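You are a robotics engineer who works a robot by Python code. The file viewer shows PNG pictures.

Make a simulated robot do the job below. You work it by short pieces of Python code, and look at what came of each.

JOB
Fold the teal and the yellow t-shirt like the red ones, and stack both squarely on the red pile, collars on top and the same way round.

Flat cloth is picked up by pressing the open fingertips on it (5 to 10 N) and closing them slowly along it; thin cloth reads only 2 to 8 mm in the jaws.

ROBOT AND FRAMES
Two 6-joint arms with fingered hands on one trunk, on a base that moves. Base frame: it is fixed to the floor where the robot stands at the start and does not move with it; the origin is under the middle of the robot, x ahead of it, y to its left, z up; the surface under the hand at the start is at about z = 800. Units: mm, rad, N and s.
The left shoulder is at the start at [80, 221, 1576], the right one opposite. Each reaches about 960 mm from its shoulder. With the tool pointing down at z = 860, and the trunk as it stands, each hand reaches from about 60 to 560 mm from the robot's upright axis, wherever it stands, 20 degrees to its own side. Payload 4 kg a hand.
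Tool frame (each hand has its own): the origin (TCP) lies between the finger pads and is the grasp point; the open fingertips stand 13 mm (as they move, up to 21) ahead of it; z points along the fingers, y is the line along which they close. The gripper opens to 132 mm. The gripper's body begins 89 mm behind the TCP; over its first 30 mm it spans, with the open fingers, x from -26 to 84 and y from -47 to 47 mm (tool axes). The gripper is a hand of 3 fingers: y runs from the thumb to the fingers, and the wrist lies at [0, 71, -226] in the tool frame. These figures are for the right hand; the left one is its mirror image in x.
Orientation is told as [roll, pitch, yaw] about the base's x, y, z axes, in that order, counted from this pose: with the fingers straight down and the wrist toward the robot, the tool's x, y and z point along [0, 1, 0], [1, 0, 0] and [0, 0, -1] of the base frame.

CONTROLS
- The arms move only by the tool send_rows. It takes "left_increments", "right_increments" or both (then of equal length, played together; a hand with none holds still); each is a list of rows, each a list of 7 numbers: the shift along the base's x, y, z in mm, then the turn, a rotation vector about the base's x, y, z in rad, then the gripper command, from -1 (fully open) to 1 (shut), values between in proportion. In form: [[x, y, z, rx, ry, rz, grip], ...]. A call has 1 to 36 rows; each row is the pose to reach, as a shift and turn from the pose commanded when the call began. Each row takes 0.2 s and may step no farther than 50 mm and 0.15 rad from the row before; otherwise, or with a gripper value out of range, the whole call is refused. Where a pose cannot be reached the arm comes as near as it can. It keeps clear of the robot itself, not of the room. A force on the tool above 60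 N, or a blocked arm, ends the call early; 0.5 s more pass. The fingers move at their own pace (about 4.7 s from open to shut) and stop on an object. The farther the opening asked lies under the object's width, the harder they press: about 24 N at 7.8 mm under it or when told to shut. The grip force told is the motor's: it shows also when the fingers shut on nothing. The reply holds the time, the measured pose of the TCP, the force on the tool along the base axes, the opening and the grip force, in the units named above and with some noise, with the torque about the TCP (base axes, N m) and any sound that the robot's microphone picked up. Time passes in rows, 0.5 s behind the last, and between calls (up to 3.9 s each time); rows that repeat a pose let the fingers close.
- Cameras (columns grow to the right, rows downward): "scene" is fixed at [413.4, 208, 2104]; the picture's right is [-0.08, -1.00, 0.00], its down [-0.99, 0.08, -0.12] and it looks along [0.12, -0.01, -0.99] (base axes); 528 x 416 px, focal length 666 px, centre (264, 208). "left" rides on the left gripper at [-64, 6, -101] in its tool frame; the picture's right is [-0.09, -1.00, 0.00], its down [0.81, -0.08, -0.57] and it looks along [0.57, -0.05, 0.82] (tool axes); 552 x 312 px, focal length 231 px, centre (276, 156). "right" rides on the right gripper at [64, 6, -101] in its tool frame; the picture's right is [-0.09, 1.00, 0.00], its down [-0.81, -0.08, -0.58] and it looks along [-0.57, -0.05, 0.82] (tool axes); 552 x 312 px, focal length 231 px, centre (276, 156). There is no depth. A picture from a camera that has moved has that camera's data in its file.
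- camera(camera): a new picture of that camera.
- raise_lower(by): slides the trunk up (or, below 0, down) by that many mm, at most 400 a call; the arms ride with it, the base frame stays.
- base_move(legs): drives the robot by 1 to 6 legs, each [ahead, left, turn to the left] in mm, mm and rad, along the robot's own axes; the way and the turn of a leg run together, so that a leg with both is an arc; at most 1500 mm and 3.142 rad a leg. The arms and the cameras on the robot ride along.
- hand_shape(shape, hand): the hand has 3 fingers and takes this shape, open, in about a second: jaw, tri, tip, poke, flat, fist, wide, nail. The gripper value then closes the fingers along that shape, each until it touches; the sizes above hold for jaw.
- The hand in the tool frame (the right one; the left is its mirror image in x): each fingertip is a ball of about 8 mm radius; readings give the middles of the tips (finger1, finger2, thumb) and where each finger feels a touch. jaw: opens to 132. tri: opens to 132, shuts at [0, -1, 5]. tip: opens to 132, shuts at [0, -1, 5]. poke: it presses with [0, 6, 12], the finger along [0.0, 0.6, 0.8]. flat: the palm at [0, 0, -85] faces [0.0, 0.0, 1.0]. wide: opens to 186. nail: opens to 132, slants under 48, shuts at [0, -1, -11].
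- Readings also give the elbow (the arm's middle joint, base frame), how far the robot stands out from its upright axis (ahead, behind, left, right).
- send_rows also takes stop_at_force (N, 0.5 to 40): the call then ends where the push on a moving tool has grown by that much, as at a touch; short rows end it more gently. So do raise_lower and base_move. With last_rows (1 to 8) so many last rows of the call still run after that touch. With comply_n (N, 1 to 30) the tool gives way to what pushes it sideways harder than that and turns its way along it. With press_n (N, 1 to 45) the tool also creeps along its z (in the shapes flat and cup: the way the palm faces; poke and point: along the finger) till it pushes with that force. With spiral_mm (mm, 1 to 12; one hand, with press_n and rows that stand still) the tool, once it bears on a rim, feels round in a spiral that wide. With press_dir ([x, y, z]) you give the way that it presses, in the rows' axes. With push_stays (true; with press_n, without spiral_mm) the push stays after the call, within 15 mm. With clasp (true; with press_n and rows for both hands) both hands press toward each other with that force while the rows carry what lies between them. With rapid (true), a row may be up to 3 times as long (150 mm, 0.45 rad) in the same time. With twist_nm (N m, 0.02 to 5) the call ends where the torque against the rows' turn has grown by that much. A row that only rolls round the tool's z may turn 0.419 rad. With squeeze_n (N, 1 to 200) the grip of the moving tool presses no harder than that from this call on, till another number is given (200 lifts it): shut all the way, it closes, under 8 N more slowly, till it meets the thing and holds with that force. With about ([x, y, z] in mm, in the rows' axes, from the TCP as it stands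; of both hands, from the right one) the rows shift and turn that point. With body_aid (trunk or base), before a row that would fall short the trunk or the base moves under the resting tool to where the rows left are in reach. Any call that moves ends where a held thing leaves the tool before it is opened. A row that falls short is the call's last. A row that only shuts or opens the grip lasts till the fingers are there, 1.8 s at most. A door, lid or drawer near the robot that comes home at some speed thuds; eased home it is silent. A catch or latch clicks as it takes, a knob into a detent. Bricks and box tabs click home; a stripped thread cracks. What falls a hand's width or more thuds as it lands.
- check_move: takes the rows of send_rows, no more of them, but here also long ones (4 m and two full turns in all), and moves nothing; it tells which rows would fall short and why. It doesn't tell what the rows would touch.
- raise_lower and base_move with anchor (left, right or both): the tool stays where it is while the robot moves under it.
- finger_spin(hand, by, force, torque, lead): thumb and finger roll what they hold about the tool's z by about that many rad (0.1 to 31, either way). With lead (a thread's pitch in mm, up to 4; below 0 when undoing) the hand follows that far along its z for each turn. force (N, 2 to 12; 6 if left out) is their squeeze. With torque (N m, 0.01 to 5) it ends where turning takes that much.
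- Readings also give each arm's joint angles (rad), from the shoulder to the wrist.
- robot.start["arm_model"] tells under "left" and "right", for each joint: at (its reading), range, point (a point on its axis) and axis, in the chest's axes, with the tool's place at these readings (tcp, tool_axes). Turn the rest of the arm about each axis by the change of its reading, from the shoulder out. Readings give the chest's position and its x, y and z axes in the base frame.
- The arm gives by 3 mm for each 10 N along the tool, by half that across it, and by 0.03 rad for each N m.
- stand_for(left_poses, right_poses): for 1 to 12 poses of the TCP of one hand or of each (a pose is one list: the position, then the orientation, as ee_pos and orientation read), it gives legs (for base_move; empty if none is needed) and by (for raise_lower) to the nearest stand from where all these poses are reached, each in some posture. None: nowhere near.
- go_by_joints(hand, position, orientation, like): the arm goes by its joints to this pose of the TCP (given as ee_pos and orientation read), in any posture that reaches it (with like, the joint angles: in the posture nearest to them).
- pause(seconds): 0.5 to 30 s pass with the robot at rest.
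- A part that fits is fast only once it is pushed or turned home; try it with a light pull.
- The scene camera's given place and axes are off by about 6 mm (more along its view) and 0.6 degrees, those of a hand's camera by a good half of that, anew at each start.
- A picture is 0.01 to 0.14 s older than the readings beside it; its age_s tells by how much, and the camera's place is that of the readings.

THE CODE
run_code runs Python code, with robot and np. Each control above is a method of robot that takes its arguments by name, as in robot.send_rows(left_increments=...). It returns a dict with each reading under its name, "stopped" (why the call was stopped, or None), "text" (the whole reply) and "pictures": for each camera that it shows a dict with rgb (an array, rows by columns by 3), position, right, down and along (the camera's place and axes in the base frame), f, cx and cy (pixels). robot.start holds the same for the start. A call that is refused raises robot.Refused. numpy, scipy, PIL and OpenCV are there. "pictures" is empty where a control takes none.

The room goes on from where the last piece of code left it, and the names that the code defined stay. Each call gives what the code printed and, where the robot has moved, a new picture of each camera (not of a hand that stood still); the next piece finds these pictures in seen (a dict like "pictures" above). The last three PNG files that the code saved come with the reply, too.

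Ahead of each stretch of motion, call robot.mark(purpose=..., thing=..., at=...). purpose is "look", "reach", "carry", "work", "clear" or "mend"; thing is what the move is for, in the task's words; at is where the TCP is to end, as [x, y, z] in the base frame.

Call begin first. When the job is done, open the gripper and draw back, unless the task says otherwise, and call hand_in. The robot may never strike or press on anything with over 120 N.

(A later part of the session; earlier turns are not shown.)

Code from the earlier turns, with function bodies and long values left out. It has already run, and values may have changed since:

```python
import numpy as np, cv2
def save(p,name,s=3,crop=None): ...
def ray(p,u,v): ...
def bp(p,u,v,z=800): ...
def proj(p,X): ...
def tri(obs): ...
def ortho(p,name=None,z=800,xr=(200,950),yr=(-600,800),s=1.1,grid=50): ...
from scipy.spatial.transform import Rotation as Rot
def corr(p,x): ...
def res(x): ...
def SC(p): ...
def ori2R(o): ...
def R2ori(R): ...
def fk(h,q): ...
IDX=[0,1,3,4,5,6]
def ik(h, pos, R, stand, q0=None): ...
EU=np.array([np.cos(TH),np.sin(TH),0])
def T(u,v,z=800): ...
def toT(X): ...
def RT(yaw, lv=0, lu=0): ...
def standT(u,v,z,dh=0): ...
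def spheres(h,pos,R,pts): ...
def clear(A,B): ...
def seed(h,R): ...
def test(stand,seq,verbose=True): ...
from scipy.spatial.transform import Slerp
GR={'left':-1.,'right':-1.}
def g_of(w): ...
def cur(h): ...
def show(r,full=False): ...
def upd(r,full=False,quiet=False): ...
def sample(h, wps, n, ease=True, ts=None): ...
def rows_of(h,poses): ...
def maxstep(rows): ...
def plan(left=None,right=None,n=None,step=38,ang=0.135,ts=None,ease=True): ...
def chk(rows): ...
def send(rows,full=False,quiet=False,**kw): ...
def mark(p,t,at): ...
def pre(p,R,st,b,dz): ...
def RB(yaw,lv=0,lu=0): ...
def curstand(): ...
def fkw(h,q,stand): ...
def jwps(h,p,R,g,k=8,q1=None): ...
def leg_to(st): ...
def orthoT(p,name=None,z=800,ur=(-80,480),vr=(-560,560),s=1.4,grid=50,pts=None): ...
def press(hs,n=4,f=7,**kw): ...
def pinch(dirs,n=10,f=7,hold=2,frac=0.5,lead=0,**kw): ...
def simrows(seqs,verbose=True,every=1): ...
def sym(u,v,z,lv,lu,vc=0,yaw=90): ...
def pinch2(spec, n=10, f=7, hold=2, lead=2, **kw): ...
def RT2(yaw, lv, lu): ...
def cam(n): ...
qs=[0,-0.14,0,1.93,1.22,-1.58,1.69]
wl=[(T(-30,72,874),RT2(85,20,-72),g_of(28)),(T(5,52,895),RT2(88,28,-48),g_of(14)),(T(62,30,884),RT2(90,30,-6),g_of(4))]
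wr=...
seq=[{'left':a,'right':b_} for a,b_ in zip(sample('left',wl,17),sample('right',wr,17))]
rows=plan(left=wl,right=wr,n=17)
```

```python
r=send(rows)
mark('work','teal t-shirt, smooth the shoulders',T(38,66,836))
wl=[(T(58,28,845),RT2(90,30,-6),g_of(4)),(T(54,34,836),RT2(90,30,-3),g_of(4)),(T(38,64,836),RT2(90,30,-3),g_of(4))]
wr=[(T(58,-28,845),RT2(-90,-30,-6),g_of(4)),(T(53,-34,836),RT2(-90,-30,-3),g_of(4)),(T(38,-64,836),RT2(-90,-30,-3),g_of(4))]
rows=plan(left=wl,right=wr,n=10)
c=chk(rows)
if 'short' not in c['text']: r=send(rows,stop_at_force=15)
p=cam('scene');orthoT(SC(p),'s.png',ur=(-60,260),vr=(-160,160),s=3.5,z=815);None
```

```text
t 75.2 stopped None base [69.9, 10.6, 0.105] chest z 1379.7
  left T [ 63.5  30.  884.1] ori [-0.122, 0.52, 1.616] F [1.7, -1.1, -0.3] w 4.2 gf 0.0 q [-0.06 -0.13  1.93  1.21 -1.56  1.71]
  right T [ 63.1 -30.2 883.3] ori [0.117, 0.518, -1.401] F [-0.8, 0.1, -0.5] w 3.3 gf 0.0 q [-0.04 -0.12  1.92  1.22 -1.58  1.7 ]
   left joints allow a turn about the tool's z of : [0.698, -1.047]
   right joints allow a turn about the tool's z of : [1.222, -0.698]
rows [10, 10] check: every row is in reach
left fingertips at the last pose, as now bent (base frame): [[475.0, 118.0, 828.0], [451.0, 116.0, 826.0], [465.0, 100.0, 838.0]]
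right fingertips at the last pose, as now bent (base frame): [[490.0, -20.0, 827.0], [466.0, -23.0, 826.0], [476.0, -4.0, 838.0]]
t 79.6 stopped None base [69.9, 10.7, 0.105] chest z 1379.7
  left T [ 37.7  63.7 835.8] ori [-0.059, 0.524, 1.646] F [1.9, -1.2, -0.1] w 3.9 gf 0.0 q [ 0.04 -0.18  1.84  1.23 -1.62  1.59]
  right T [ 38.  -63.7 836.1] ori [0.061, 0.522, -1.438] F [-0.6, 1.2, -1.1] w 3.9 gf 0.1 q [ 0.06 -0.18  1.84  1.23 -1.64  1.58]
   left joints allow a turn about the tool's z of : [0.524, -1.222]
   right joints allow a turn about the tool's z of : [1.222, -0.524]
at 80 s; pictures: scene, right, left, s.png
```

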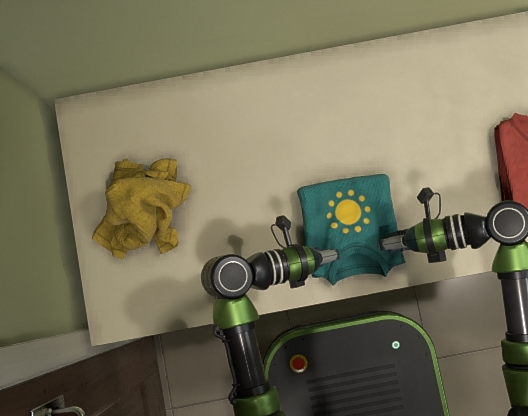

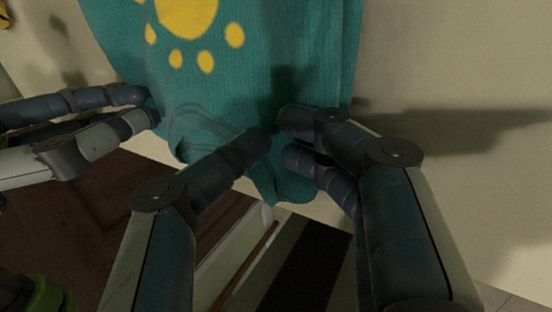

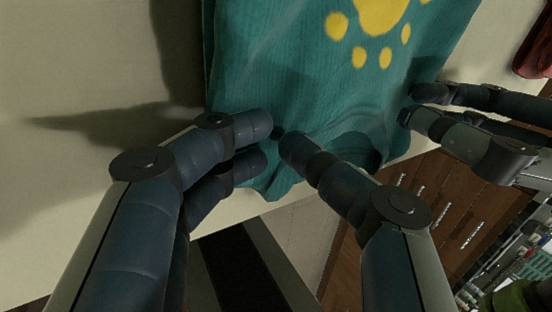

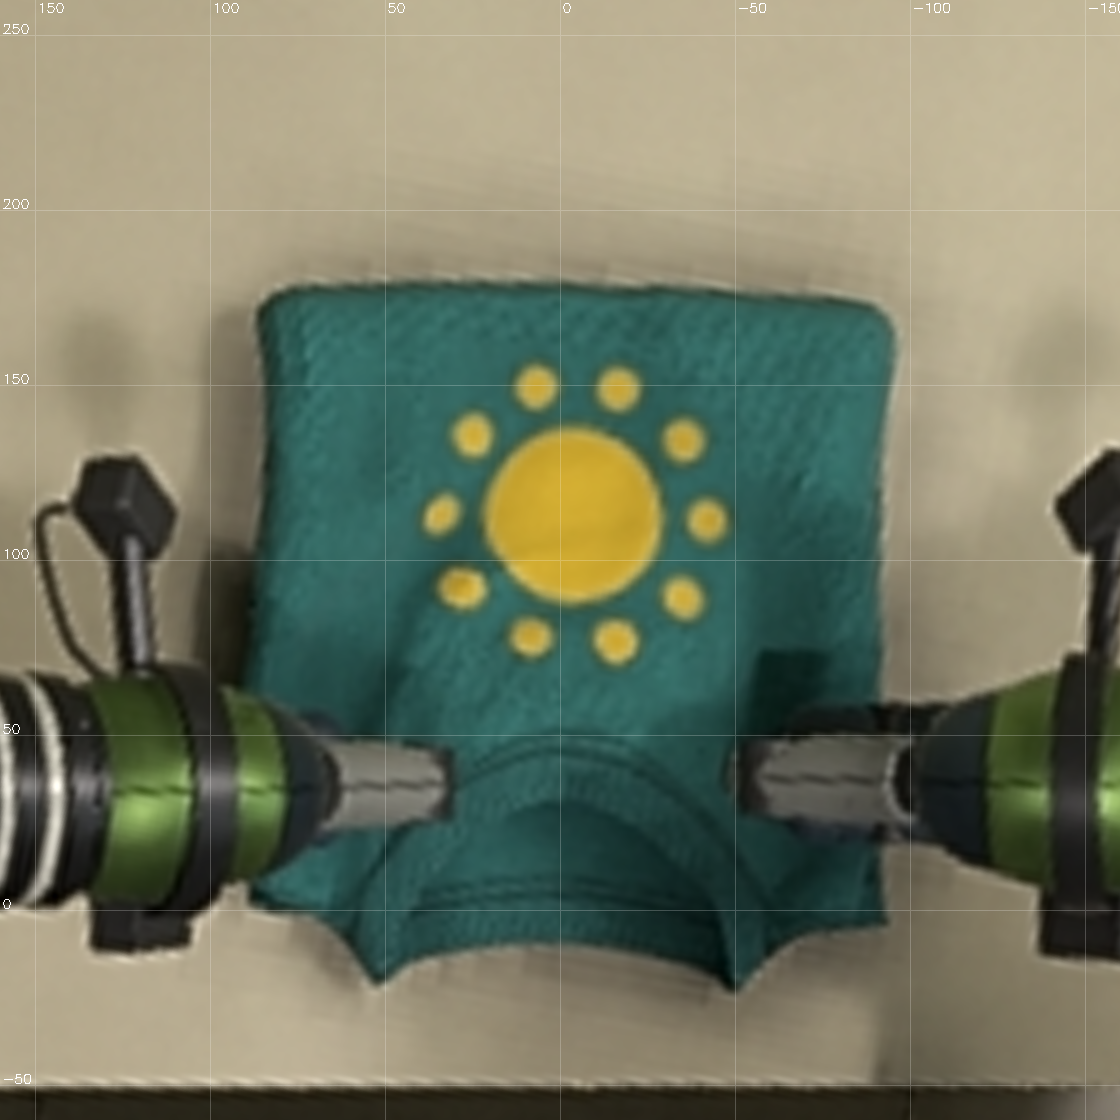

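```python
def RC(h,lean,conv,hd=0):
    # clamp pose: thumb below; lean (deg, wrist toward robot), conv: wrist swung outward; hd: heading in table frame
    s=1 if h=='left' else -1
    return Rot.from_euler('z',np.radians(hd-s*conv)).as_matrix()@RT(0,0,-lean)
def test2(stand,seq,q0=None):
    q=q0 or {'left':None,'right':None}
    q=dict(q)
    for k,ps in enumerate(seq):
        sp={};txt=''
        for h,w in ps.items():
            p,R=w[:2]
            qq,e,pts=ik(h,p,R,stand,q[h] if q.get(h) is not None else seed(h,R));q[h]=qq
            sp[h]=spheres(h,p,R,pts)
            txt+=f" {h[0]} e={e:.0f} q={np.round(qq[IDX],2)} wr={toT(pts[5]).round()}"
        print(k,txt,'clr %.0f'%(clear(sp['left'],sp['right']) if len(sp)==2 else 999))
for z in(1380,1430):
    st=standT(-560,-230,z);print(z)
    rp=(T(-150,-290,900),RC('right',70,22))
    seq=[{'left':(T(u,v,824),RT(y)),'right':rp} for u,v,y in[(55,0,90),(70,-10,60),(85,-20,30),(95,-35,0),(95,-55,-30),(85,-90,-60),(50,-140,-85),(18,-170,-90)]]
    test2(st,seq)
    seq=[{'left':(T(u,v+55,zz),RC('left',l,24,hd)),'right':(T(u,v-55,zz),RC('right',l,24,hd))} for u,v,zz,l,hd in[(-130,-170,820,75,0),(-70,-170,815,75,0),(-50,-200,980,80,0),(130,-395,980,80,-6),(80,-392,870,65,-6)]]
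    test2(st,seq)
```

```text
1380
0  l e=0 q=[ 0.15  0.44  1.21  0.7  -1.73  1.51] wr=[  55.   71. 1050.] r e=0 q=[-0.53 -0.56  2.24 -0.08 -1.17  0.16] wr=[-324. -360. 1044.] clr 240
1  l e=0 q=[ 0.1   0.61  0.94  0.59 -1.94  1.05] wr=[ 105.   51. 1050.] r e=0 q=[-0.53 -0.56  2.24 -0.08 -1.17  0.16] wr=[-324. -360. 1044.] clr 253
2  l e=0 q=[ 0.04  0.8   0.58  0.34 -2.01  0.53] wr=[ 147.   15. 1049.] r e=0 q=[-0.53 -0.56  2.24 -0.08 -1.17  0.16] wr=[-324. -360. 1044.] clr 279
3  l e=3 q=[-0.04  0.99  0.21  0.03 -1.89  0.04] wr=[ 162.  -35. 1051.] r e=0 q=[-0.53 -0.56  2.24 -0.08 -1.17  0.16] wr=[-324. -360. 1044.] clr 279
4  l e=0 q=[-0.13  0.97  0.26 -0.26 -1.88 -0.39] wr=[ 156.  -90. 1050.] r e=0 q=[-0.53 -0.56  2.24 -0.08 -1.17  0.16] wr=[-324. -360. 1044.] clr 244
5  l e=0 q=[-0.23  0.74  0.71 -0.52 -1.92 -0.88] wr=[ 120. -151. 1050.] r e=0 q=[-0.53 -0.56  2.24 -0.08 -1.17  0.16] wr=[-324. -360. 1044.] clr 205
6  l e=0 q=[-0.36  0.55  1.04 -0.65 -1.87 -1.23] wr=[  56. -210. 1050.] r e=0 q=[-0.53 -0.56  2.24 -0.08 -1.17  0.16] wr=[-324. -360. 1044.] clr 150
7  l e=0 q=[-0.44  0.47  1.17 -0.66 -1.9  -1.27] wr=[  18. -241. 1050.] r e=0 q=[-0.53 -0.56  2.24 -0.08 -1.17  0.16] wr=[-324. -360. 1044.] clr 119
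0  l e=0 q=[-0.15 -0.55  1.95  0.21 -0.82 -0.37] wr=[-312.  -34.  947.] r e=0 q=[-0.72 -0.41  1.87 -0.22 -0.89  0.39] wr=[-312. -306.  947.] clr 34
1  l e=0 q=[-0.11 -0.39  1.84  0.23 -0.88 -0.41] wr=[-252.  -34.  942.] r e=0 q=[-0.57 -0.29  1.76 -0.11 -0.88  0.2 ] wr=[-252. -306.  942.] clr 34
2  l e=0 q=[-0.21 -0.36  2.25  0.14 -1.21 -0.21] wr=[-242.  -60. 1089.] r e=0 q=[-0.44 -0.3   2.21 -0.01 -1.21  0.02] wr=[-242. -340. 1089.] clr 36
3  l e=0 q=[-0.49  0.29  1.56  0.03 -1.15 -0.04] wr=[ -52. -235. 1089.] r e=0 q=[ 0.15  0.11  1.8   0.31 -1.28 -0.46] wr=[ -70. -515. 1089.] clr 37
4  l e=0 q=[-0.53  0.25  1.44 -0.   -1.25  0.01] wr=[ -71. -250. 1029.] r e=0 q=[ 0.13  0.04  1.71  0.19 -1.35 -0.44] wr=[ -86. -501. 1029.] clr 29
1430
0  l e=0 q=[ 0.15  0.46  1.03  0.69 -1.61  1.41] wr=[  55.   71. 1050.] r e=0 q=[-0.53 -0.55  2.09 -0.09 -1.03  0.18] wr=[-324. -360. 1044.] clr 264
1  l e=0 q=[ 0.1   0.66  0.69  0.56 -1.78  0.94] wr=[ 105.   51. 1050.] r e=0 q=[-0.53 -0.55  2.09 -0.09 -1.03  0.18] wr=[-324. -360. 1044.] clr 291
2  l e=8 q=[ 0.04  0.92  0.21  0.31 -1.73  0.44] wr=[ 135.   15. 1054.] r e=0 q=[-0.53 -0.55  2.09 -0.09 -1.03  0.18] wr=[-324. -360. 1044.] clr 297
3  l e=19 q=[-0.04  0.93  0.21  0.03 -1.77  0.04] wr=[ 139.  -34. 1060.] r e=0 q=[-0.53 -0.55  2.09 -0.09 -1.03  0.18] wr=[-324. -360. 1044.] clr 279
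4  l e=16 q=[-0.13  0.92  0.21 -0.25 -1.73 -0.36] wr=[ 134.  -87. 1059.] r e=0 q=[-0.53 -0.55  2.09 -0.09 -1.03  0.18] wr=[-324. -360. 1044.] clr 244
5  l e=2 q=[-0.23  0.91  0.21 -0.49 -1.63 -0.72] wr=[ 117. -150. 1051.] r e=0 q=[-0.53 -0.55  2.09 -0.09 -1.03  0.18] wr=[-324. -360. 1044.] clr 208
6  l e=21 q=[-0.36  0.97  0.03 -0.62 -1.47 -0.91] wr=[  83. -223. 1038.] r e=0 q=[-0.53 -0.55  2.09 -0.09 -1.03  0.18] wr=[-324. -360. 1044.] clr 159
7  l e=34 q=[-0.44  0.96  0.03 -0.63 -1.51 -0.92] wr=[  60. -264. 1030.] r e=0 q=[-0.53 -0.55  2.09 -0.09 -1.03  0.18] wr=[-324. -360. 1044.] clr 119
0  l e=0 q=[-0.15 -0.51  1.77  0.24 -0.69 -0.41] wr=[-312.  -34.  947.] r e=0 q=[-0.72 -0.38  1.7  -0.25 -0.75  0.44] wr=[-312. -306.  947.] clr 34
1  l e=0 q=[-0.11 -0.35  1.66  0.26 -0.74 -0.45] wr=[-252.  -34.  942.] r e=0 q=[-0.57 -0.25  1.58 -0.13 -0.74  0.22] wr=[-252. -306.  942.] clr 34
2  l e=0 q=[-0.21 -0.38  2.12  0.15 -1.06 -0.24] wr=[-242.  -60. 1089.] r e=0 q=[-0.44 -0.32  2.08 -0.01 -1.06  0.02] wr=[-242. -340. 1089.] clr 36
3  l e=0 q=[-0.49  0.27  1.43  0.03 -1.01 -0.04] wr=[ -52. -235. 1089.] r e=0 q=[ 0.15  0.09  1.67  0.32 -1.14 -0.51] wr=[ -70. -515. 1089.] clr 37
4  l e=0 q=[-0.53  0.26  1.28 -0.   -1.1   0.01] wr=[ -71. -250. 1029.] r e=0 q=[ 0.13  0.04  1.56  0.19 -1.21 -0.47] wr=[ -86. -501. 1029.] clr 29
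at 80 s; pictures: none, as the robot has not moved
```

```python
st=standT(-490,-230,1470)
rp=(T(-140,-290,900),RC('right',70,22))
seq=[{'left':(T(u,v,824),RT(y)),'right':rp} for u,v,y in[(55,0,90),(60,-10,60),(66,-20,30),(68,-35,0),(68,-55,-30),(62,-90,-60),(45,-140,-85),(18,-170,-90)]]
test2(st,seq,{'left':[0,0.3,0,1.2,0.7,-1.5,1.5],'right':None})
seq=[{'left':(T(u,v+55,zz),RC('left',l,24,hd)),'right':(T(u,v-55,zz),RC('right',l,24,hd))} for u,v,zz,l,hd in[(-130,-170,820,75,0),(-70,-170,815,75,0),(-50,-200,980,80,0),(130,-395,980,80,-6),(80,-392,870,65,-6)]]
test2(st,seq)
```

```text
0  l e=0 q=[ 0.17  0.26  1.22  0.69 -1.61  1.38] wr=[  55.   71. 1050.] r e=0 q=[-0.77 -0.65  2.02 -0.24 -0.9   0.49] wr=[-314. -360. 1044.] clr 262
1  l e=0 q=[ 0.12  0.38  1.04  0.56 -1.84  0.97] wr=[  95.   51. 1050.] r e=0 q=[-0.77 -0.65  2.02 -0.24 -0.9   0.49] wr=[-314. -360. 1044.] clr 270
2  l e=0 q=[ 0.05  0.49  0.87  0.33 -1.98  0.51] wr=[ 127.   15. 1050.] r e=0 q=[-0.77 -0.65  2.02 -0.24 -0.9   0.49] wr=[-314. -360. 1044.] clr 278
3  l e=3 q=[-0.05  0.55  0.75  0.03 -2.01  0.05] wr=[ 141.  -35. 1047.] r e=0 q=[-0.77 -0.65  2.02 -0.24 -0.9   0.49] wr=[-314. -360. 1044.] clr 250
4  l e=0 q=[-0.15  0.52  0.82 -0.26 -1.99 -0.4 ] wr=[ 129.  -90. 1050.] r e=0 q=[-0.77 -0.65  2.02 -0.24 -0.9   0.49] wr=[-314. -360. 1044.] clr 217
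5  l e=0 q=[-0.27  0.44  0.94 -0.49 -1.89 -0.81] wr=[  97. -151. 1050.] r e=0 q=[-0.77 -0.65  2.02 -0.24 -0.9   0.49] wr=[-314. -360. 1044.] clr 185
6  l e=0 q=[-0.41  0.36  1.07 -0.61 -1.77 -1.09] wr=[  51. -210. 1050.] r e=0 q=[-0.77 -0.65  2.02 -0.24 -0.9   0.49] wr=[-314. -360. 1044.] clr 149
7  l e=0 q=[-0.5   0.3   1.15 -0.62 -1.79 -1.11] wr=[  18. -241. 1050.] r e=0 q=[-0.77 -0.65  2.02 -0.24 -0.9   0.49] wr=[-314. -360. 1044.] clr 113
0  l e=0 q=[-0.25 -0.61  1.69  0.21 -0.48 -0.32] wr=[-312.  -34.  947.] r e=0 q=[-0.99 -0.44  1.61 -0.5  -0.7   0.88] wr=[-312. -306.  947.] clr 34
1  l e=0 q=[-0.16 -0.47  1.61  0.28 -0.56 -0.46] wr=[-252.  -34.  942.] r e=0 q=[-0.75 -0.34  1.53 -0.32 -0.63  0.54] wr=[-252. -306.  942.] clr 34
2  l e=0 q=[-0.29 -0.56  2.11  0.11 -0.86 -0.16] wr=[-242.  -60. 1089.] r e=0 q=[-0.59 -0.49  2.07 -0.14 -0.9   0.22] wr=[-242. -340. 1089.] clr 36
3  l e=0 q=[-0.56  0.11  1.53 -0.03 -0.95  0.05] wr=[ -52. -235. 1089.] r e=0 q=[ 0.19 -0.1   1.76  0.36 -1.06 -0.58] wr=[ -70. -515. 1089.] clr 37
4  l e=0 q=[-0.62  0.11  1.36 -0.05 -1.04  0.11] wr=[ -71. -250. 1029.] r e=0 q=[ 0.15 -0.13  1.62  0.21 -1.11 -0.53] wr=[ -86. -501. 1029.] clr 29
at 80 s; pictures: none, as the robot has not moved
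```

```python
mark('clear','teal t-shirt',T(38,64,936))
r=upd(robot.raise_lower(by=100),quiet=True)
st=standT(-500,-230,1480);b=r['robot x, y, heading']
pL,RL=pre(T(55,0,900),RT(90),st,b,0);pR,RR=pre(T(-140,-290,915),RC('right',70,22),st,b,0)
wl=[(pL,RL,-1)];wr=[(pR,RR,g_of(56))]
seq=[{'left':a,'right':b_} for a,b_ in zip(sample('left',wl,20),sample('right',wr,20))]
simrows(seq,every=2)
rows=plan(left=wl,right=wr,n=20)
print([maxstep(v) for v in rows.values()])
c=chk(rows)
```

```text
0  l e=0 q=[ 0.04 -0.18  1.83  1.22 -1.62  1.59] wall=332 wr=[  31.  239. 1095.] r e=0 q=[ 0.06 -0.19  1.84  1.22 -1.65  1.57] wall=334 wr=[  29. -236. 1097.] clr 93
2  l e=0 q=[ 0.06 -0.15  1.82  1.19 -1.64  1.6 ] wall=322 wr=[  41.  244. 1099.] r e=0 q=[ 0.03 -0.2   1.89  1.15 -1.67  1.48] wall=342 wr=[  23. -225. 1106.] clr 104
4  l e=0 q=[ 0.08 -0.1   1.79  1.13 -1.68  1.6 ] wall=304 wr=[  59.  254. 1105.] r e=0 q=[-0.05 -0.24  1.96  1.01 -1.68  1.3 ] wall=362 wr=[   8. -202. 1121.] clr 126
6  l e=0 q=[ 0.1  -0.05  1.75  1.07 -1.71  1.6 ] wall=284 wr=[  79.  263. 1110.] r e=0 q=[-0.14 -0.3   2.04  0.84 -1.66  1.1 ] wall=389 wr=[ -15. -178. 1131.] clr 152
8  l e=0 q=[ 0.12  0.01  1.7   1.01 -1.74  1.6 ] wall=265 wr=[  99.  272. 1115.] r e=0 q=[-0.24 -0.36  2.09  0.67 -1.6   0.91] wall=413 wr=[ -43. -157. 1133.] clr 169
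10  l e=0 q=[ 0.14  0.06  1.65  0.94 -1.75  1.58] wall=245 wr=[ 119.  280. 1119.] r e=0 q=[-0.35 -0.43  2.12  0.49 -1.49  0.74] wall=418 wr=[ -75. -139. 1128.] clr 194
12  l e=0 q=[ 0.15  0.12  1.59  0.87 -1.77  1.57] wall=225 wr=[ 139.  288. 1122.] r e=0 q=[-0.47 -0.5   2.13  0.3  -1.34  0.6 ] wall=423 wr=[-108. -127. 1115.] clr 231
14  l e=0 q=[ 0.16  0.18  1.52  0.8  -1.77  1.55] wall=206 wr=[ 160.  295. 1124.] r e=0 q=[-0.58 -0.57  2.11  0.11 -1.17  0.5 ] wall=429 wr=[-139. -121. 1096.] clr 234
16  l e=0 q=[ 0.16  0.23  1.45  0.74 -1.76  1.52] wall=187 wr=[ 179.  302. 1125.] r e=0 q=[-0.68 -0.61  2.07 -0.08 -1.01  0.45] wall=434 wr=[-165. -122. 1074.] clr 246
18  l e=0 q=[ 0.17  0.26  1.41  0.7  -1.76  1.51] wall=177 wr=[ 189.  305. 1126.] r e=0 q=[-0.72 -0.63  2.04 -0.19 -0.92  0.43] wall=437 wr=[-178. -125. 1060.] clr 258
[(np.float64(14.485702504352426), np.float64(0.03294900030320597)), (np.float64(3.040267405677369), np.float64(0.14822227601819102))]
rows [20, 20] check: every row is in reach
left fingertips at the last pose, as now bent (base frame): [[608.0, 308.0, 896.0], [584.0, 306.0, 896.0], [599.0, 286.0, 897.0]]
right fingertips at the last pose, as now bent (base frame): [[435.0, 3.0, 923.0], [446.0, -18.0, 923.0], [433.0, -11.0, 904.0]]
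at 82 s; pictures: scene, right, left
```

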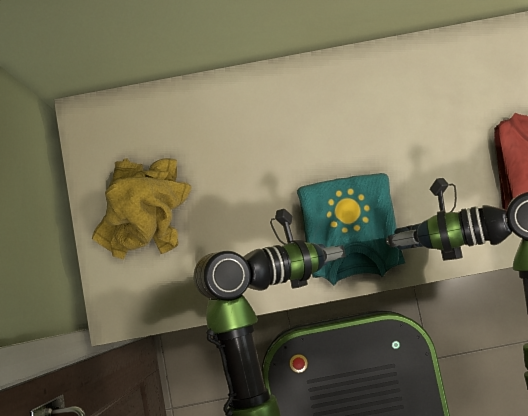

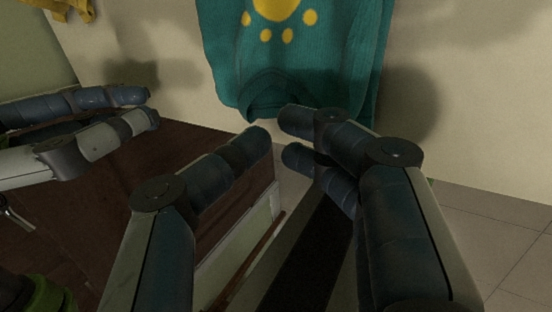

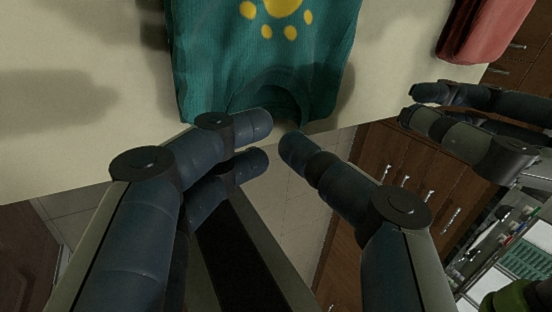

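```python
rows=plan(left=wl,right=wr,n=22)
mark('reach','teal t-shirt, to turn it round',T(55,0,900))
r=send(rows,quiet=True)
r=upd(robot.base_move(legs=[leg_to(st)]))
p=cam('scene');orthoT(SC(p),'s.png',ur=(-100,260),vr=(-400,160),s=2.5,z=815);None
```

```text
t 90.4 stopped None base [-38.3, -233.5, 0.103] chest z 1479.1
  left T [ 53.9   4.6 900.1] ori [-0.002, 0.002, 1.679] F [0.7, -0.5, 0.0] w 131.7 gf 0.0 q [ 0.17  0.26  1.41  0.7  -1.76  1.51]
  right T [-141.2 -285.   915.3] ori [0.003, -1.218, 0.483] F [-0.3, 2.9, -3.3] w 54.9 gf 0.1 q [-0.72 -0.63  2.04 -0.21 -0.92  0.42]
at 90 s; pictures: scene, right, left, s.png
```

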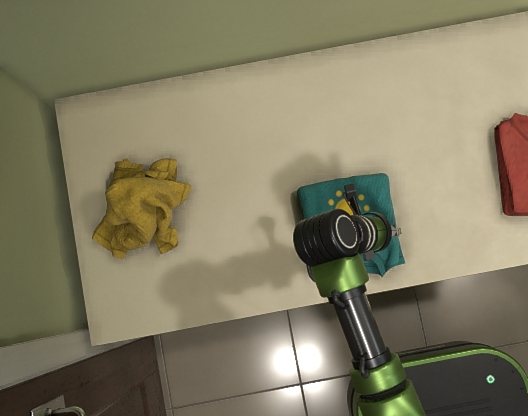

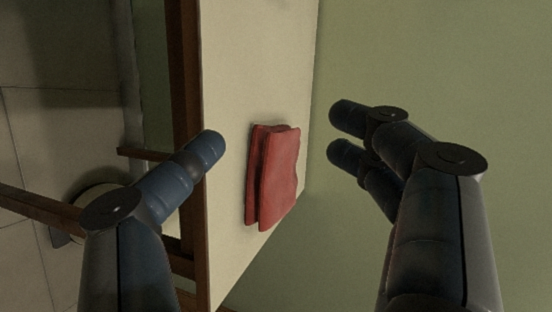

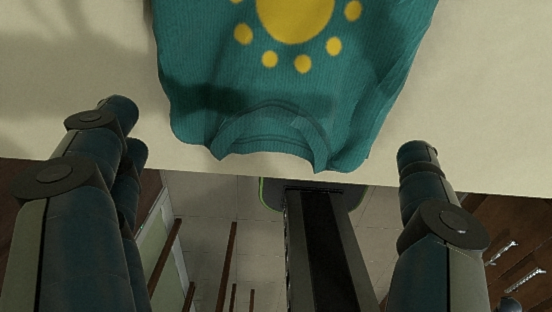

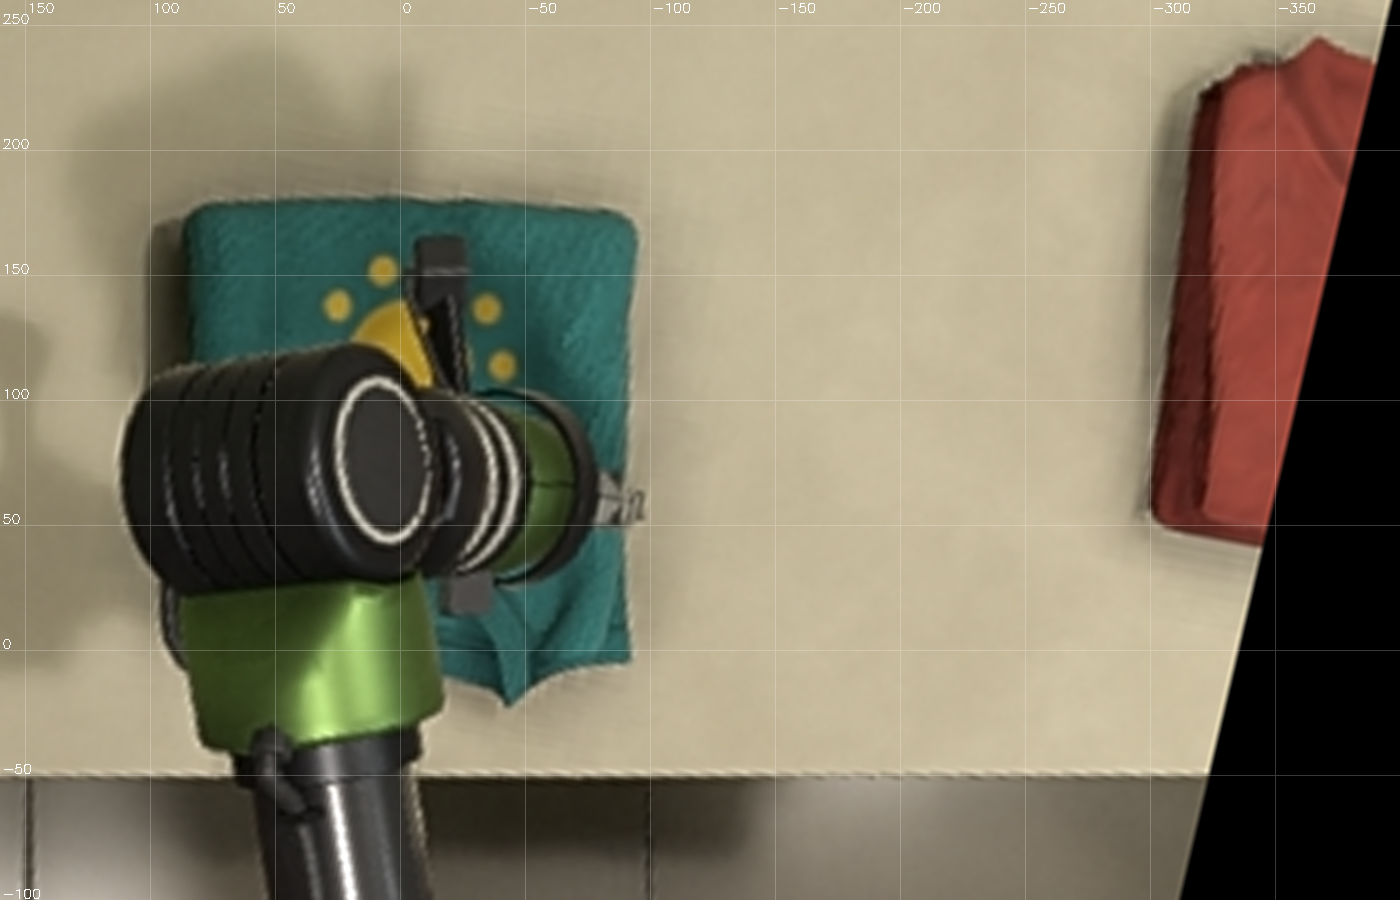

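```python
mark('reach','teal t-shirt, to turn it round',T(58,-2,822))
r=send(plan(left=[(T(58,-2,829),RT(90),g_of(120))],n=5),quiet=True)
r=press(['left'],5,4)
z0=cur('left')[0][2]
mark('work','teal t-shirt, turn it round',T(68,-20,z0))
rows=plan(left=[(T(63,-10,z0),RT(60),GR['left']),(T(70,-22,z0),RT(30),GR['left'])],n=11)
c=chk(rows)
if 'short' not in c['text']: r=send(rows,press_n=4)
p=cam('scene');orthoT(SC(p),'s.png',ur=(-100,260),vr=(-400,160),s=2.5,z=815);None
```

```text
t 93.4 stopped None base [-38.3, -233.4, 0.103] chest z 1479.1
  left T [ 57.6  -2.1 824.9] ori [-0.004, 0.002, 1.679] F [1.0, -0.8, 1.4] w 108.6 gf 0.4 q [ 0.16  0.3   1.14  0.69 -1.57  1.37]
  right T [-141.8 -285.6  915.4] ori [0.005, -1.218, 0.483] F [-0.8, 3.1, -3.7] w 54.9 gf 0.0 q [-0.72 -0.63  2.04 -0.21 -0.92  0.42]
   left_mean force : [0.99, -0.5, 1.02]
   right_mean force : [-0.66, 3.11, -3.55]
   left joints allow a turn about the tool's z of : [4.538, -1.396]
rows [11] check: every row is in reach
left fingertips at the last pose, as now bent (base frame): [[561.0, 55.0, 819.0], [548.0, 75.0, 819.0], [454.0, -8.0, 820.0]]
t 96.2 stopped None base [-38.3, -233.4, 0.103] chest z 1479.2
  left T [ 70.3 -22.7 822.2] ori [0.005, -0.005, 0.625] F [-0.3, -0.3, 3.8] w 108.3 gf 1.0 q [ 0.03  0.57  0.7   0.32 -1.89  0.5 ]
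  right T [-141.9 -285.7  915.5] ori [0.005, -1.218, 0.483] F [-0.6, 3.1, -3.3] w 54.9 gf 0.0 q [-0.72 -0.63  2.04 -0.21 -0.92  0.42]
   left joints allow a turn about the tool's z of : [3.491, -2.443]
at 96 s; pictures: scene, left, s.png
```

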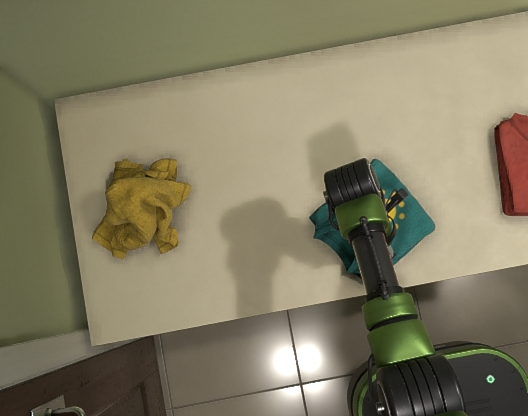

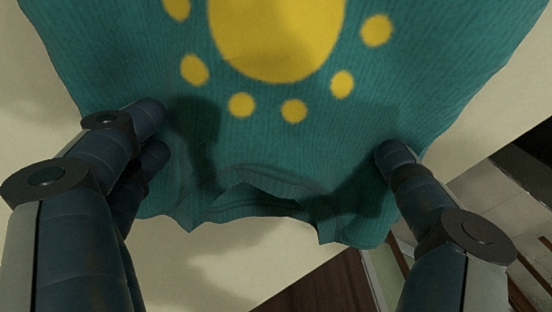

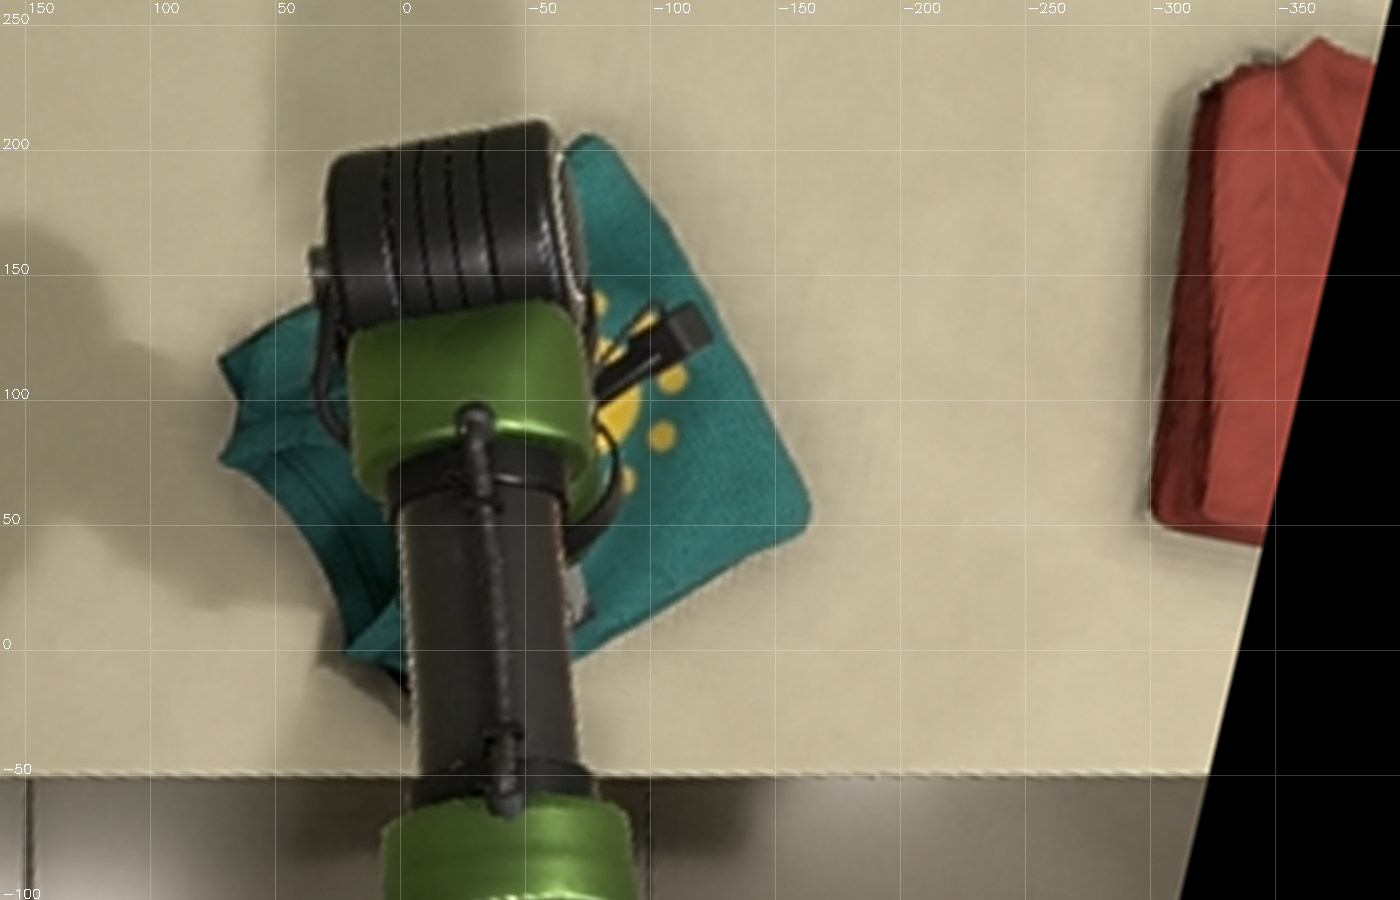

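```python
z0=cur('left')[0][2];g=GR['left']
mark('work','teal t-shirt, turn it round',T(16,-170,z0))
wl=[(T(u,v,z0),RT(y),g) for u,v,y in[(72,-40,0),(70,-62,-30),(60,-98,-60),(40,-145,-84),(17,-170,-89)]]
rows=plan(left=wl,n=23)
print(maxstep(rows['left']))
c=chk(rows)
if 'short' not in c['text']: r=send(rows,press_n=3.5)
p=cam('scene');orthoT(SC(p),'s.png',ur=(-160,260),vr=(-400,100),s=2.5,z=815);None
```

```text
(np.float64(16.677862397048933), np.float64(0.1141114960312704))
rows [23] check: every row is in reach
left fingertips at the last pose, as now bent (base frame): [[463.0, -185.0, 815.0], [487.0, -184.0, 815.0], [460.0, -60.0, 818.0]]
t 101.3 stopped None base [-38.3, -233.4, 0.103] chest z 1479.2
  left T [  16.8 -169.8  822. ] ori [-0.003, 0.003, -1.449] F [1.1, 0.8, 4.4] w 108.3 gf 0.7 q [-0.49  0.36  1.05 -0.61 -1.76 -1.07]
  right T [-141.9 -286.   915.4] ori [0.007, -1.22, 0.482] F [-0.7, 3.0, -3.5] w 54.9 gf 0.0 q [-0.72 -0.63  2.04 -0.21 -0.92  0.42]
   left joints allow a turn about the tool's z of : [1.745, -4.189]
at 101 s; pictures: scene, left, s.png
```

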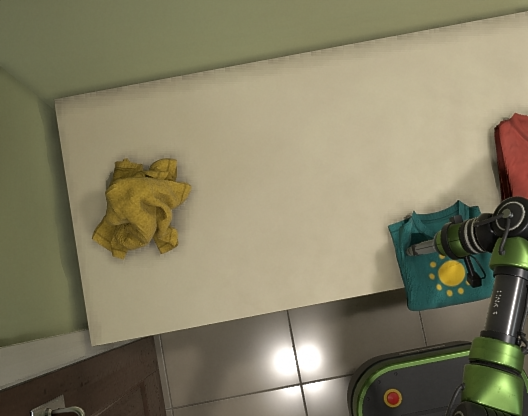

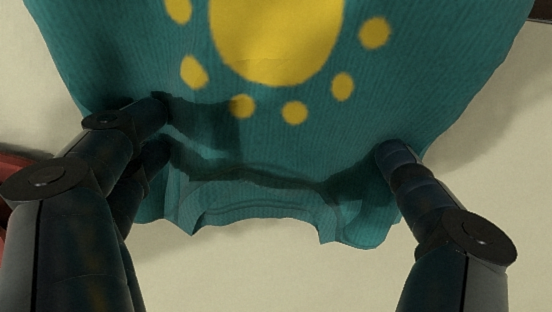

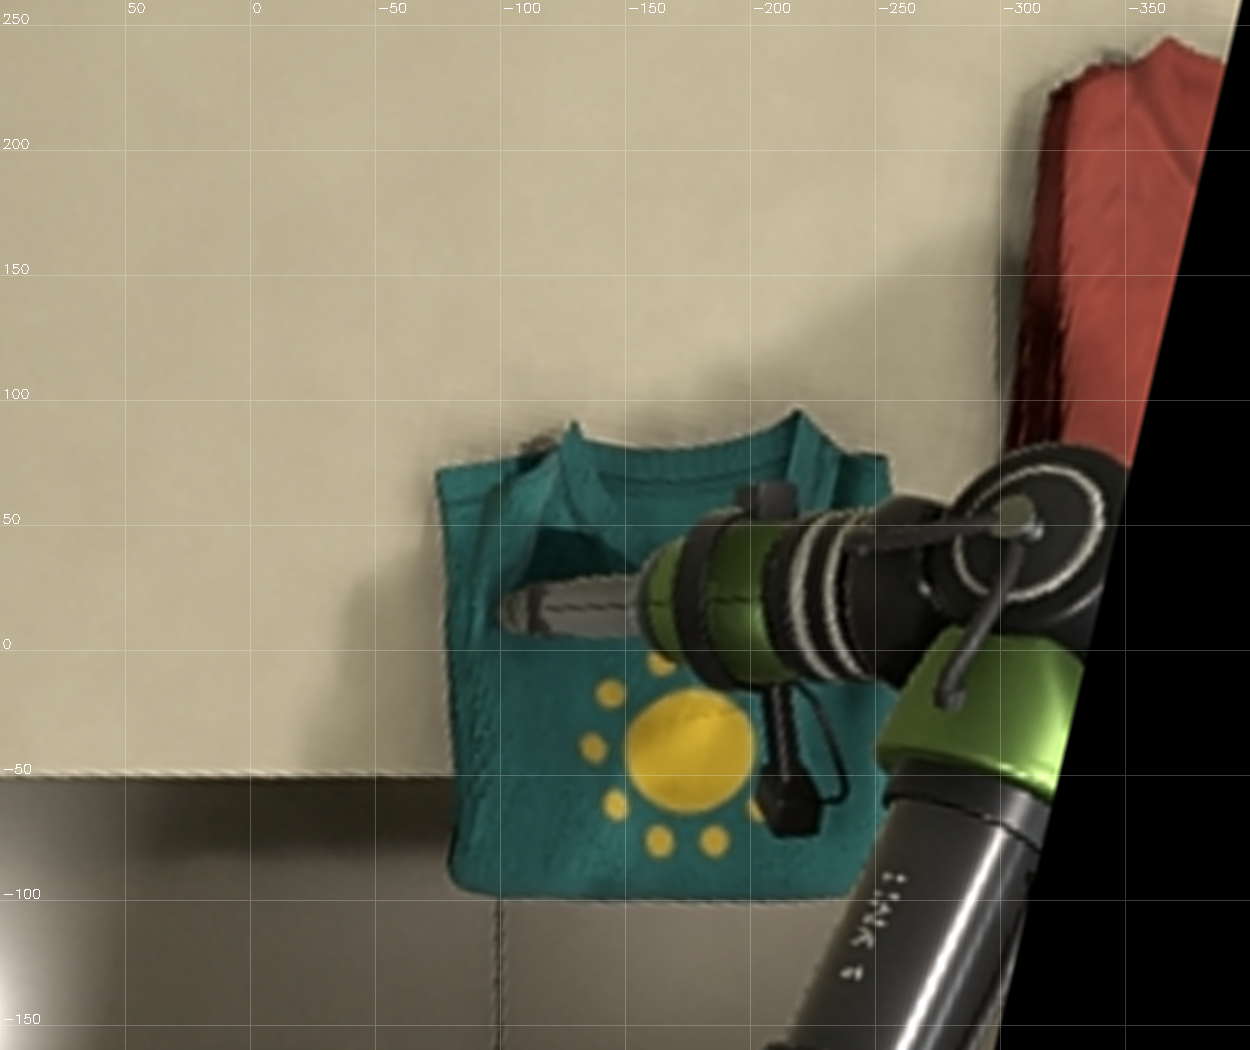

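```python
mark('reach','teal t-shirt, folded edge',T(-138,-113,822))
def mid(Ra,Rb,t): return Slerp([0,1],Rot.from_matrix([Ra,Rb]))(t).as_matrix()
Ra=cur('left')[1];Rb=RC('left',75,24)
wl=[(T(12,-168,868),mid(Ra,Rb,0.06),g_of(110)),(T(-55,-140,905),mid(Ra,Rb,0.45),g_of(85)),(T(-128,-118,880),mid(Ra,Rb,0.85),g_of(64)),(T(-140,-113,822),Rb,g_of(60))]
Rr=RC('right',75,24)
wr=[(T(-142,-284,905),mid(cur('right')[1],Rr,0.1),g_of(56)),(T(-143,-268,870),mid(cur('right')[1],Rr,0.5),g_of(58)),(T(-142,-240,835),mid(cur('right')[1],Rr,0.9),g_of(60)),(T(-140,-225,822),Rr,g_of(60))]
ts=np.array([2.5,8,13.5,17.])
seq=[{'left':a,'right':b_} for a,b_ in zip(sample('left',wl,20,True,ts),sample('right',wr,20,True,ts))]
simrows(seq,every=2)
rows=plan(left=wl,right=wr,ts=ts)
print([maxstep(v) for v in rows.values()])
c=chk(rows)
```

```text
0  l e=0 q=[-0.49  0.34  1.08 -0.6  -1.77 -1.07] wall=388 wr=[  18. -240. 1051.] r e=0 q=[-0.74 -0.64  2.03 -0.22 -0.91  0.45] wall=574 wr=[-316. -357. 1059.] clr 107
2  l e=0 q=[-0.48  0.3   1.21 -0.59 -1.83 -1.1 ] wall=392 wr=[  14. -233. 1075.] r e=0 q=[-0.74 -0.64  2.02 -0.22 -0.9   0.45] wall=574 wr=[-316. -356. 1054.] clr 111
4  l e=0 q=[-0.46  0.21  1.42 -0.53 -1.88 -1.07] wall=406 wr=[  -3. -210. 1107.] r e=0 q=[-0.76 -0.63  1.98 -0.24 -0.86  0.48] wall=574 wr=[-317. -355. 1043.] clr 120
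6  l e=0 q=[-0.4   0.04  1.7  -0.39 -1.86 -0.94] wall=441 wr=[ -50. -162. 1128.] r e=0 q=[-0.79 -0.61  1.92 -0.27 -0.82  0.53] wall=575 wr=[-319. -351. 1027.] clr 127
8  l e=0 q=[-0.34 -0.15  1.91 -0.26 -1.75 -0.78] wall=479 wr=[-110. -116. 1131.] r e=0 q=[-0.82 -0.59  1.86 -0.31 -0.78  0.59] wall=575 wr=[-321. -346. 1010.] clr 126
10  l e=0 q=[-0.29 -0.34  2.02 -0.13 -1.53 -0.63] wall=510 wr=[-172.  -79. 1113.] r e=0 q=[-0.87 -0.56  1.79 -0.36 -0.74  0.67] wall=575 wr=[-322. -338.  993.] clr 114
12  l e=0 q=[-0.24 -0.53  2.04 -0.02 -1.21 -0.49] wall=542 wr=[-237.  -51. 1078.] r e=0 q=[-0.91 -0.52  1.72 -0.42 -0.71  0.75] wall=575 wr=[-323. -328.  976.] clr 91
14  l e=0 q=[-0.23 -0.63  1.95  0.08 -0.88 -0.39] wall=562 wr=[-286.  -36. 1034.] r e=0 q=[-0.95 -0.49  1.65 -0.47 -0.69  0.83] wall=574 wr=[-323. -319.  962.] clr 69
16  l e=0 q=[-0.24 -0.64  1.8   0.15 -0.63 -0.33] wall=570 wr=[-311.  -32.  985.] r e=0 q=[-0.98 -0.46  1.61 -0.5  -0.68  0.87] wall=573 wr=[-323. -311.  953.] clr 47
18  l e=0 q=[-0.27 -0.61  1.68  0.19 -0.48 -0.3 ] wall=572 wr=[-321.  -32.  953.] r e=0 q=[-0.99 -0.44  1.59 -0.51 -0.68  0.89] wall=572 wr=[-322. -307.  949.] clr 37
[(np.float64(18.529304706813317), np.float64(0.12975529996619864)), (np.float64(9.297139987641824), np.float64(0.00738885600457285))]
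rows [20, 20] check: every row is in reach
left fingertips at the last pose, as now bent (base frame): [[322.0, -101.0, 877.0], [330.0, -78.0, 880.0], [294.0, -79.0, 759.0]]
right fingertips at the last pose, as now bent (base frame): [[324.0, -176.0, 855.0], [336.0, -197.0, 855.0], [313.0, -197.0, 785.0]]
at 101 s; pictures: scene
```

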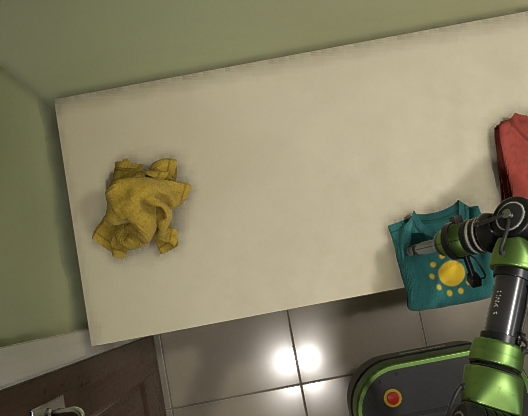

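```python
r=send(rows)
p=cam('scene');orthoT(SC(p),'s.png',ur=(-220,200),vr=(-400,0),s=2.5,z=815);None
```

```text
t 105.7 stopped None base [-38.3, -233.4, 0.103] chest z 1479.1
  left T [-140.8 -112.9  821.3] ori [0.0, -1.307, -0.316] F [3.0, -0.3, -0.6] w 61.2 gf 0.1 q [-0.25 -0.6   1.66  0.21 -0.47 -0.32]
  right T [-140.4 -224.7  822.4] ori [0.002, -1.304, 0.52] F [0.4, 3.2, -3.7] w 59.4 gf 0.1 q [-0.96 -0.44  1.59 -0.49 -0.68  0.85]
   left joints allow a turn about the tool's z of : [0.0, -0.873]
   right joints allow a turn about the tool's z of : [0.524, -3.491]
at 106 s; pictures: scene, right, left, s.png
```

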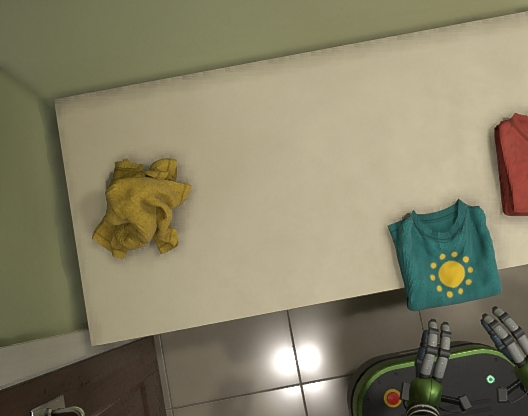

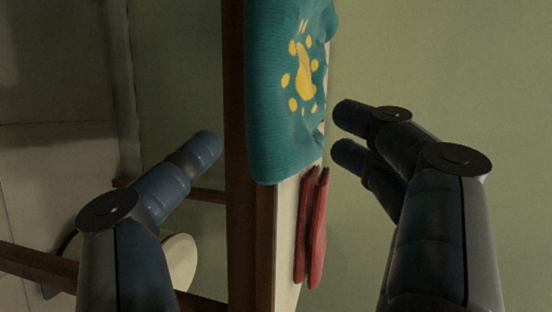

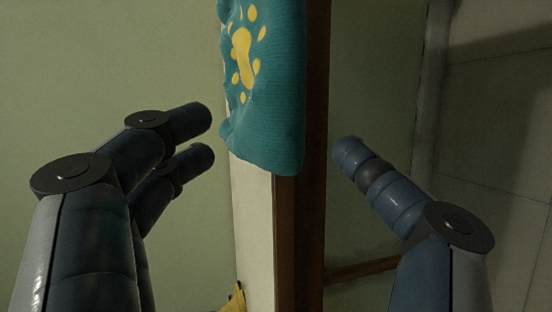

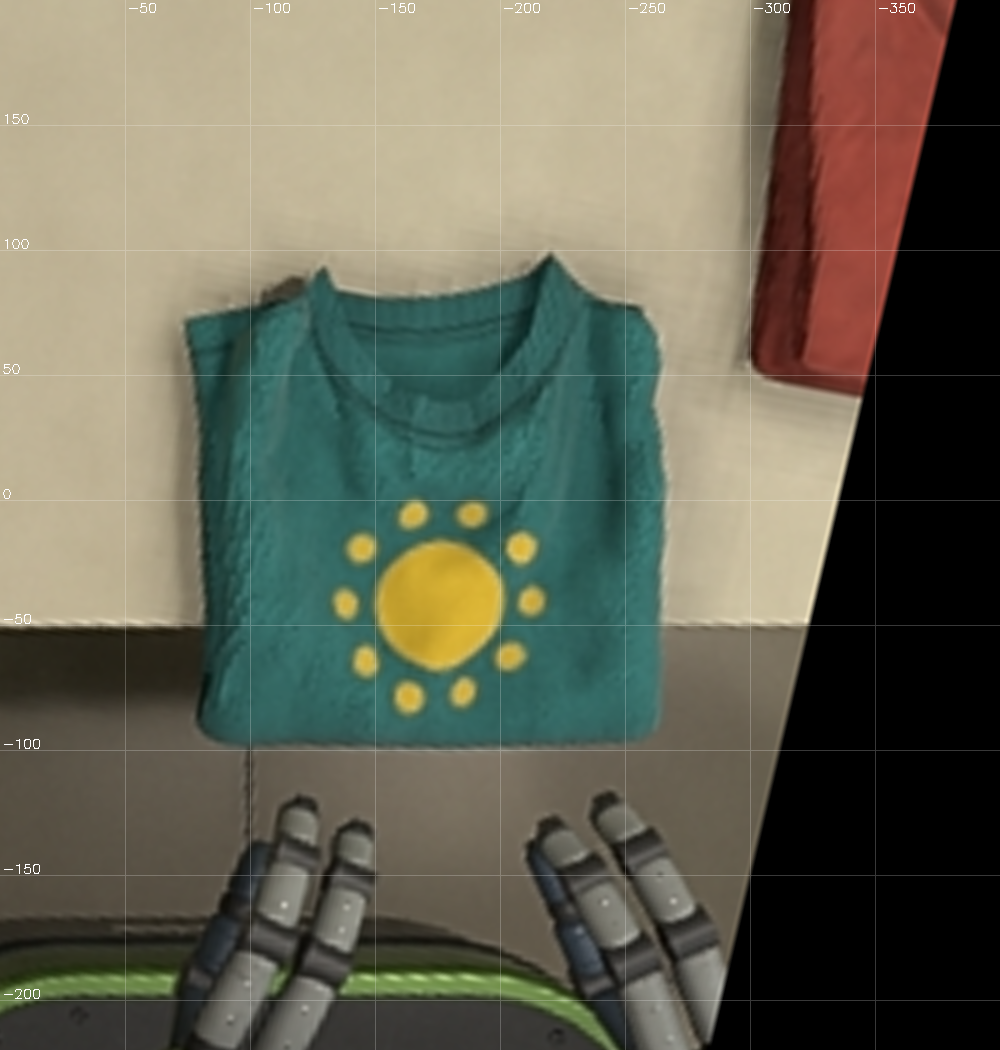

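```python
P15=dict(seen)
def bpu(p,a,b_,u):
    o,d=ray(p,a,b_);t=(u-toT(o)[0])/(d@EU);return toT(o+d*t)
L,Rr_=P15['left'],P15['right']
print('fold bottom',bpu(L,305,110,-88),bpu(Rr_,246,110,-88))
print('fold top',bpu(L,262,140,-88),bpu(Rr_,290,140,-88))
print('corner',bpu(L,285,176,-90),bpu(Rr_,265,184,-90))
print('edge',bpu(L,272,200,-50),bpu(L,276,300,-50),bpu(Rr_,277,210,-50),bpu(Rr_,273,300,-50))
print('pile',bpu(Rr_,294,280,35),bpu(Rr_,321,265,45),bpu(Rr_,303,180,53),bpu(Rr_,329,185,60))
save(L,'l.png',5,(190,0,380,200));save(Rr_,'r.png',4,(190,0,380,312))
```

```text
fold bottom [ -88.   -130.41  783.22] [ -88.    -208.93   784.083]
fold top [ -88.    -109.233  817.753] [ -88.    -229.9    819.134]
corner [-90.    -80.035 800.766] [ -90.    -265.637  800.669]
edge [-50.    -44.331 801.61 ] [-50.     71.083 800.185] [ -50.    -305.749  800.056] [ -50.    -411.406  797.901]
pile [  35.    -453.505  805.141] [  45.    -427.369  841.626] [  53.    -305.584  808.647] [  60.    -311.106  844.146]
at 106 s; pictures: l.png, r.png
```

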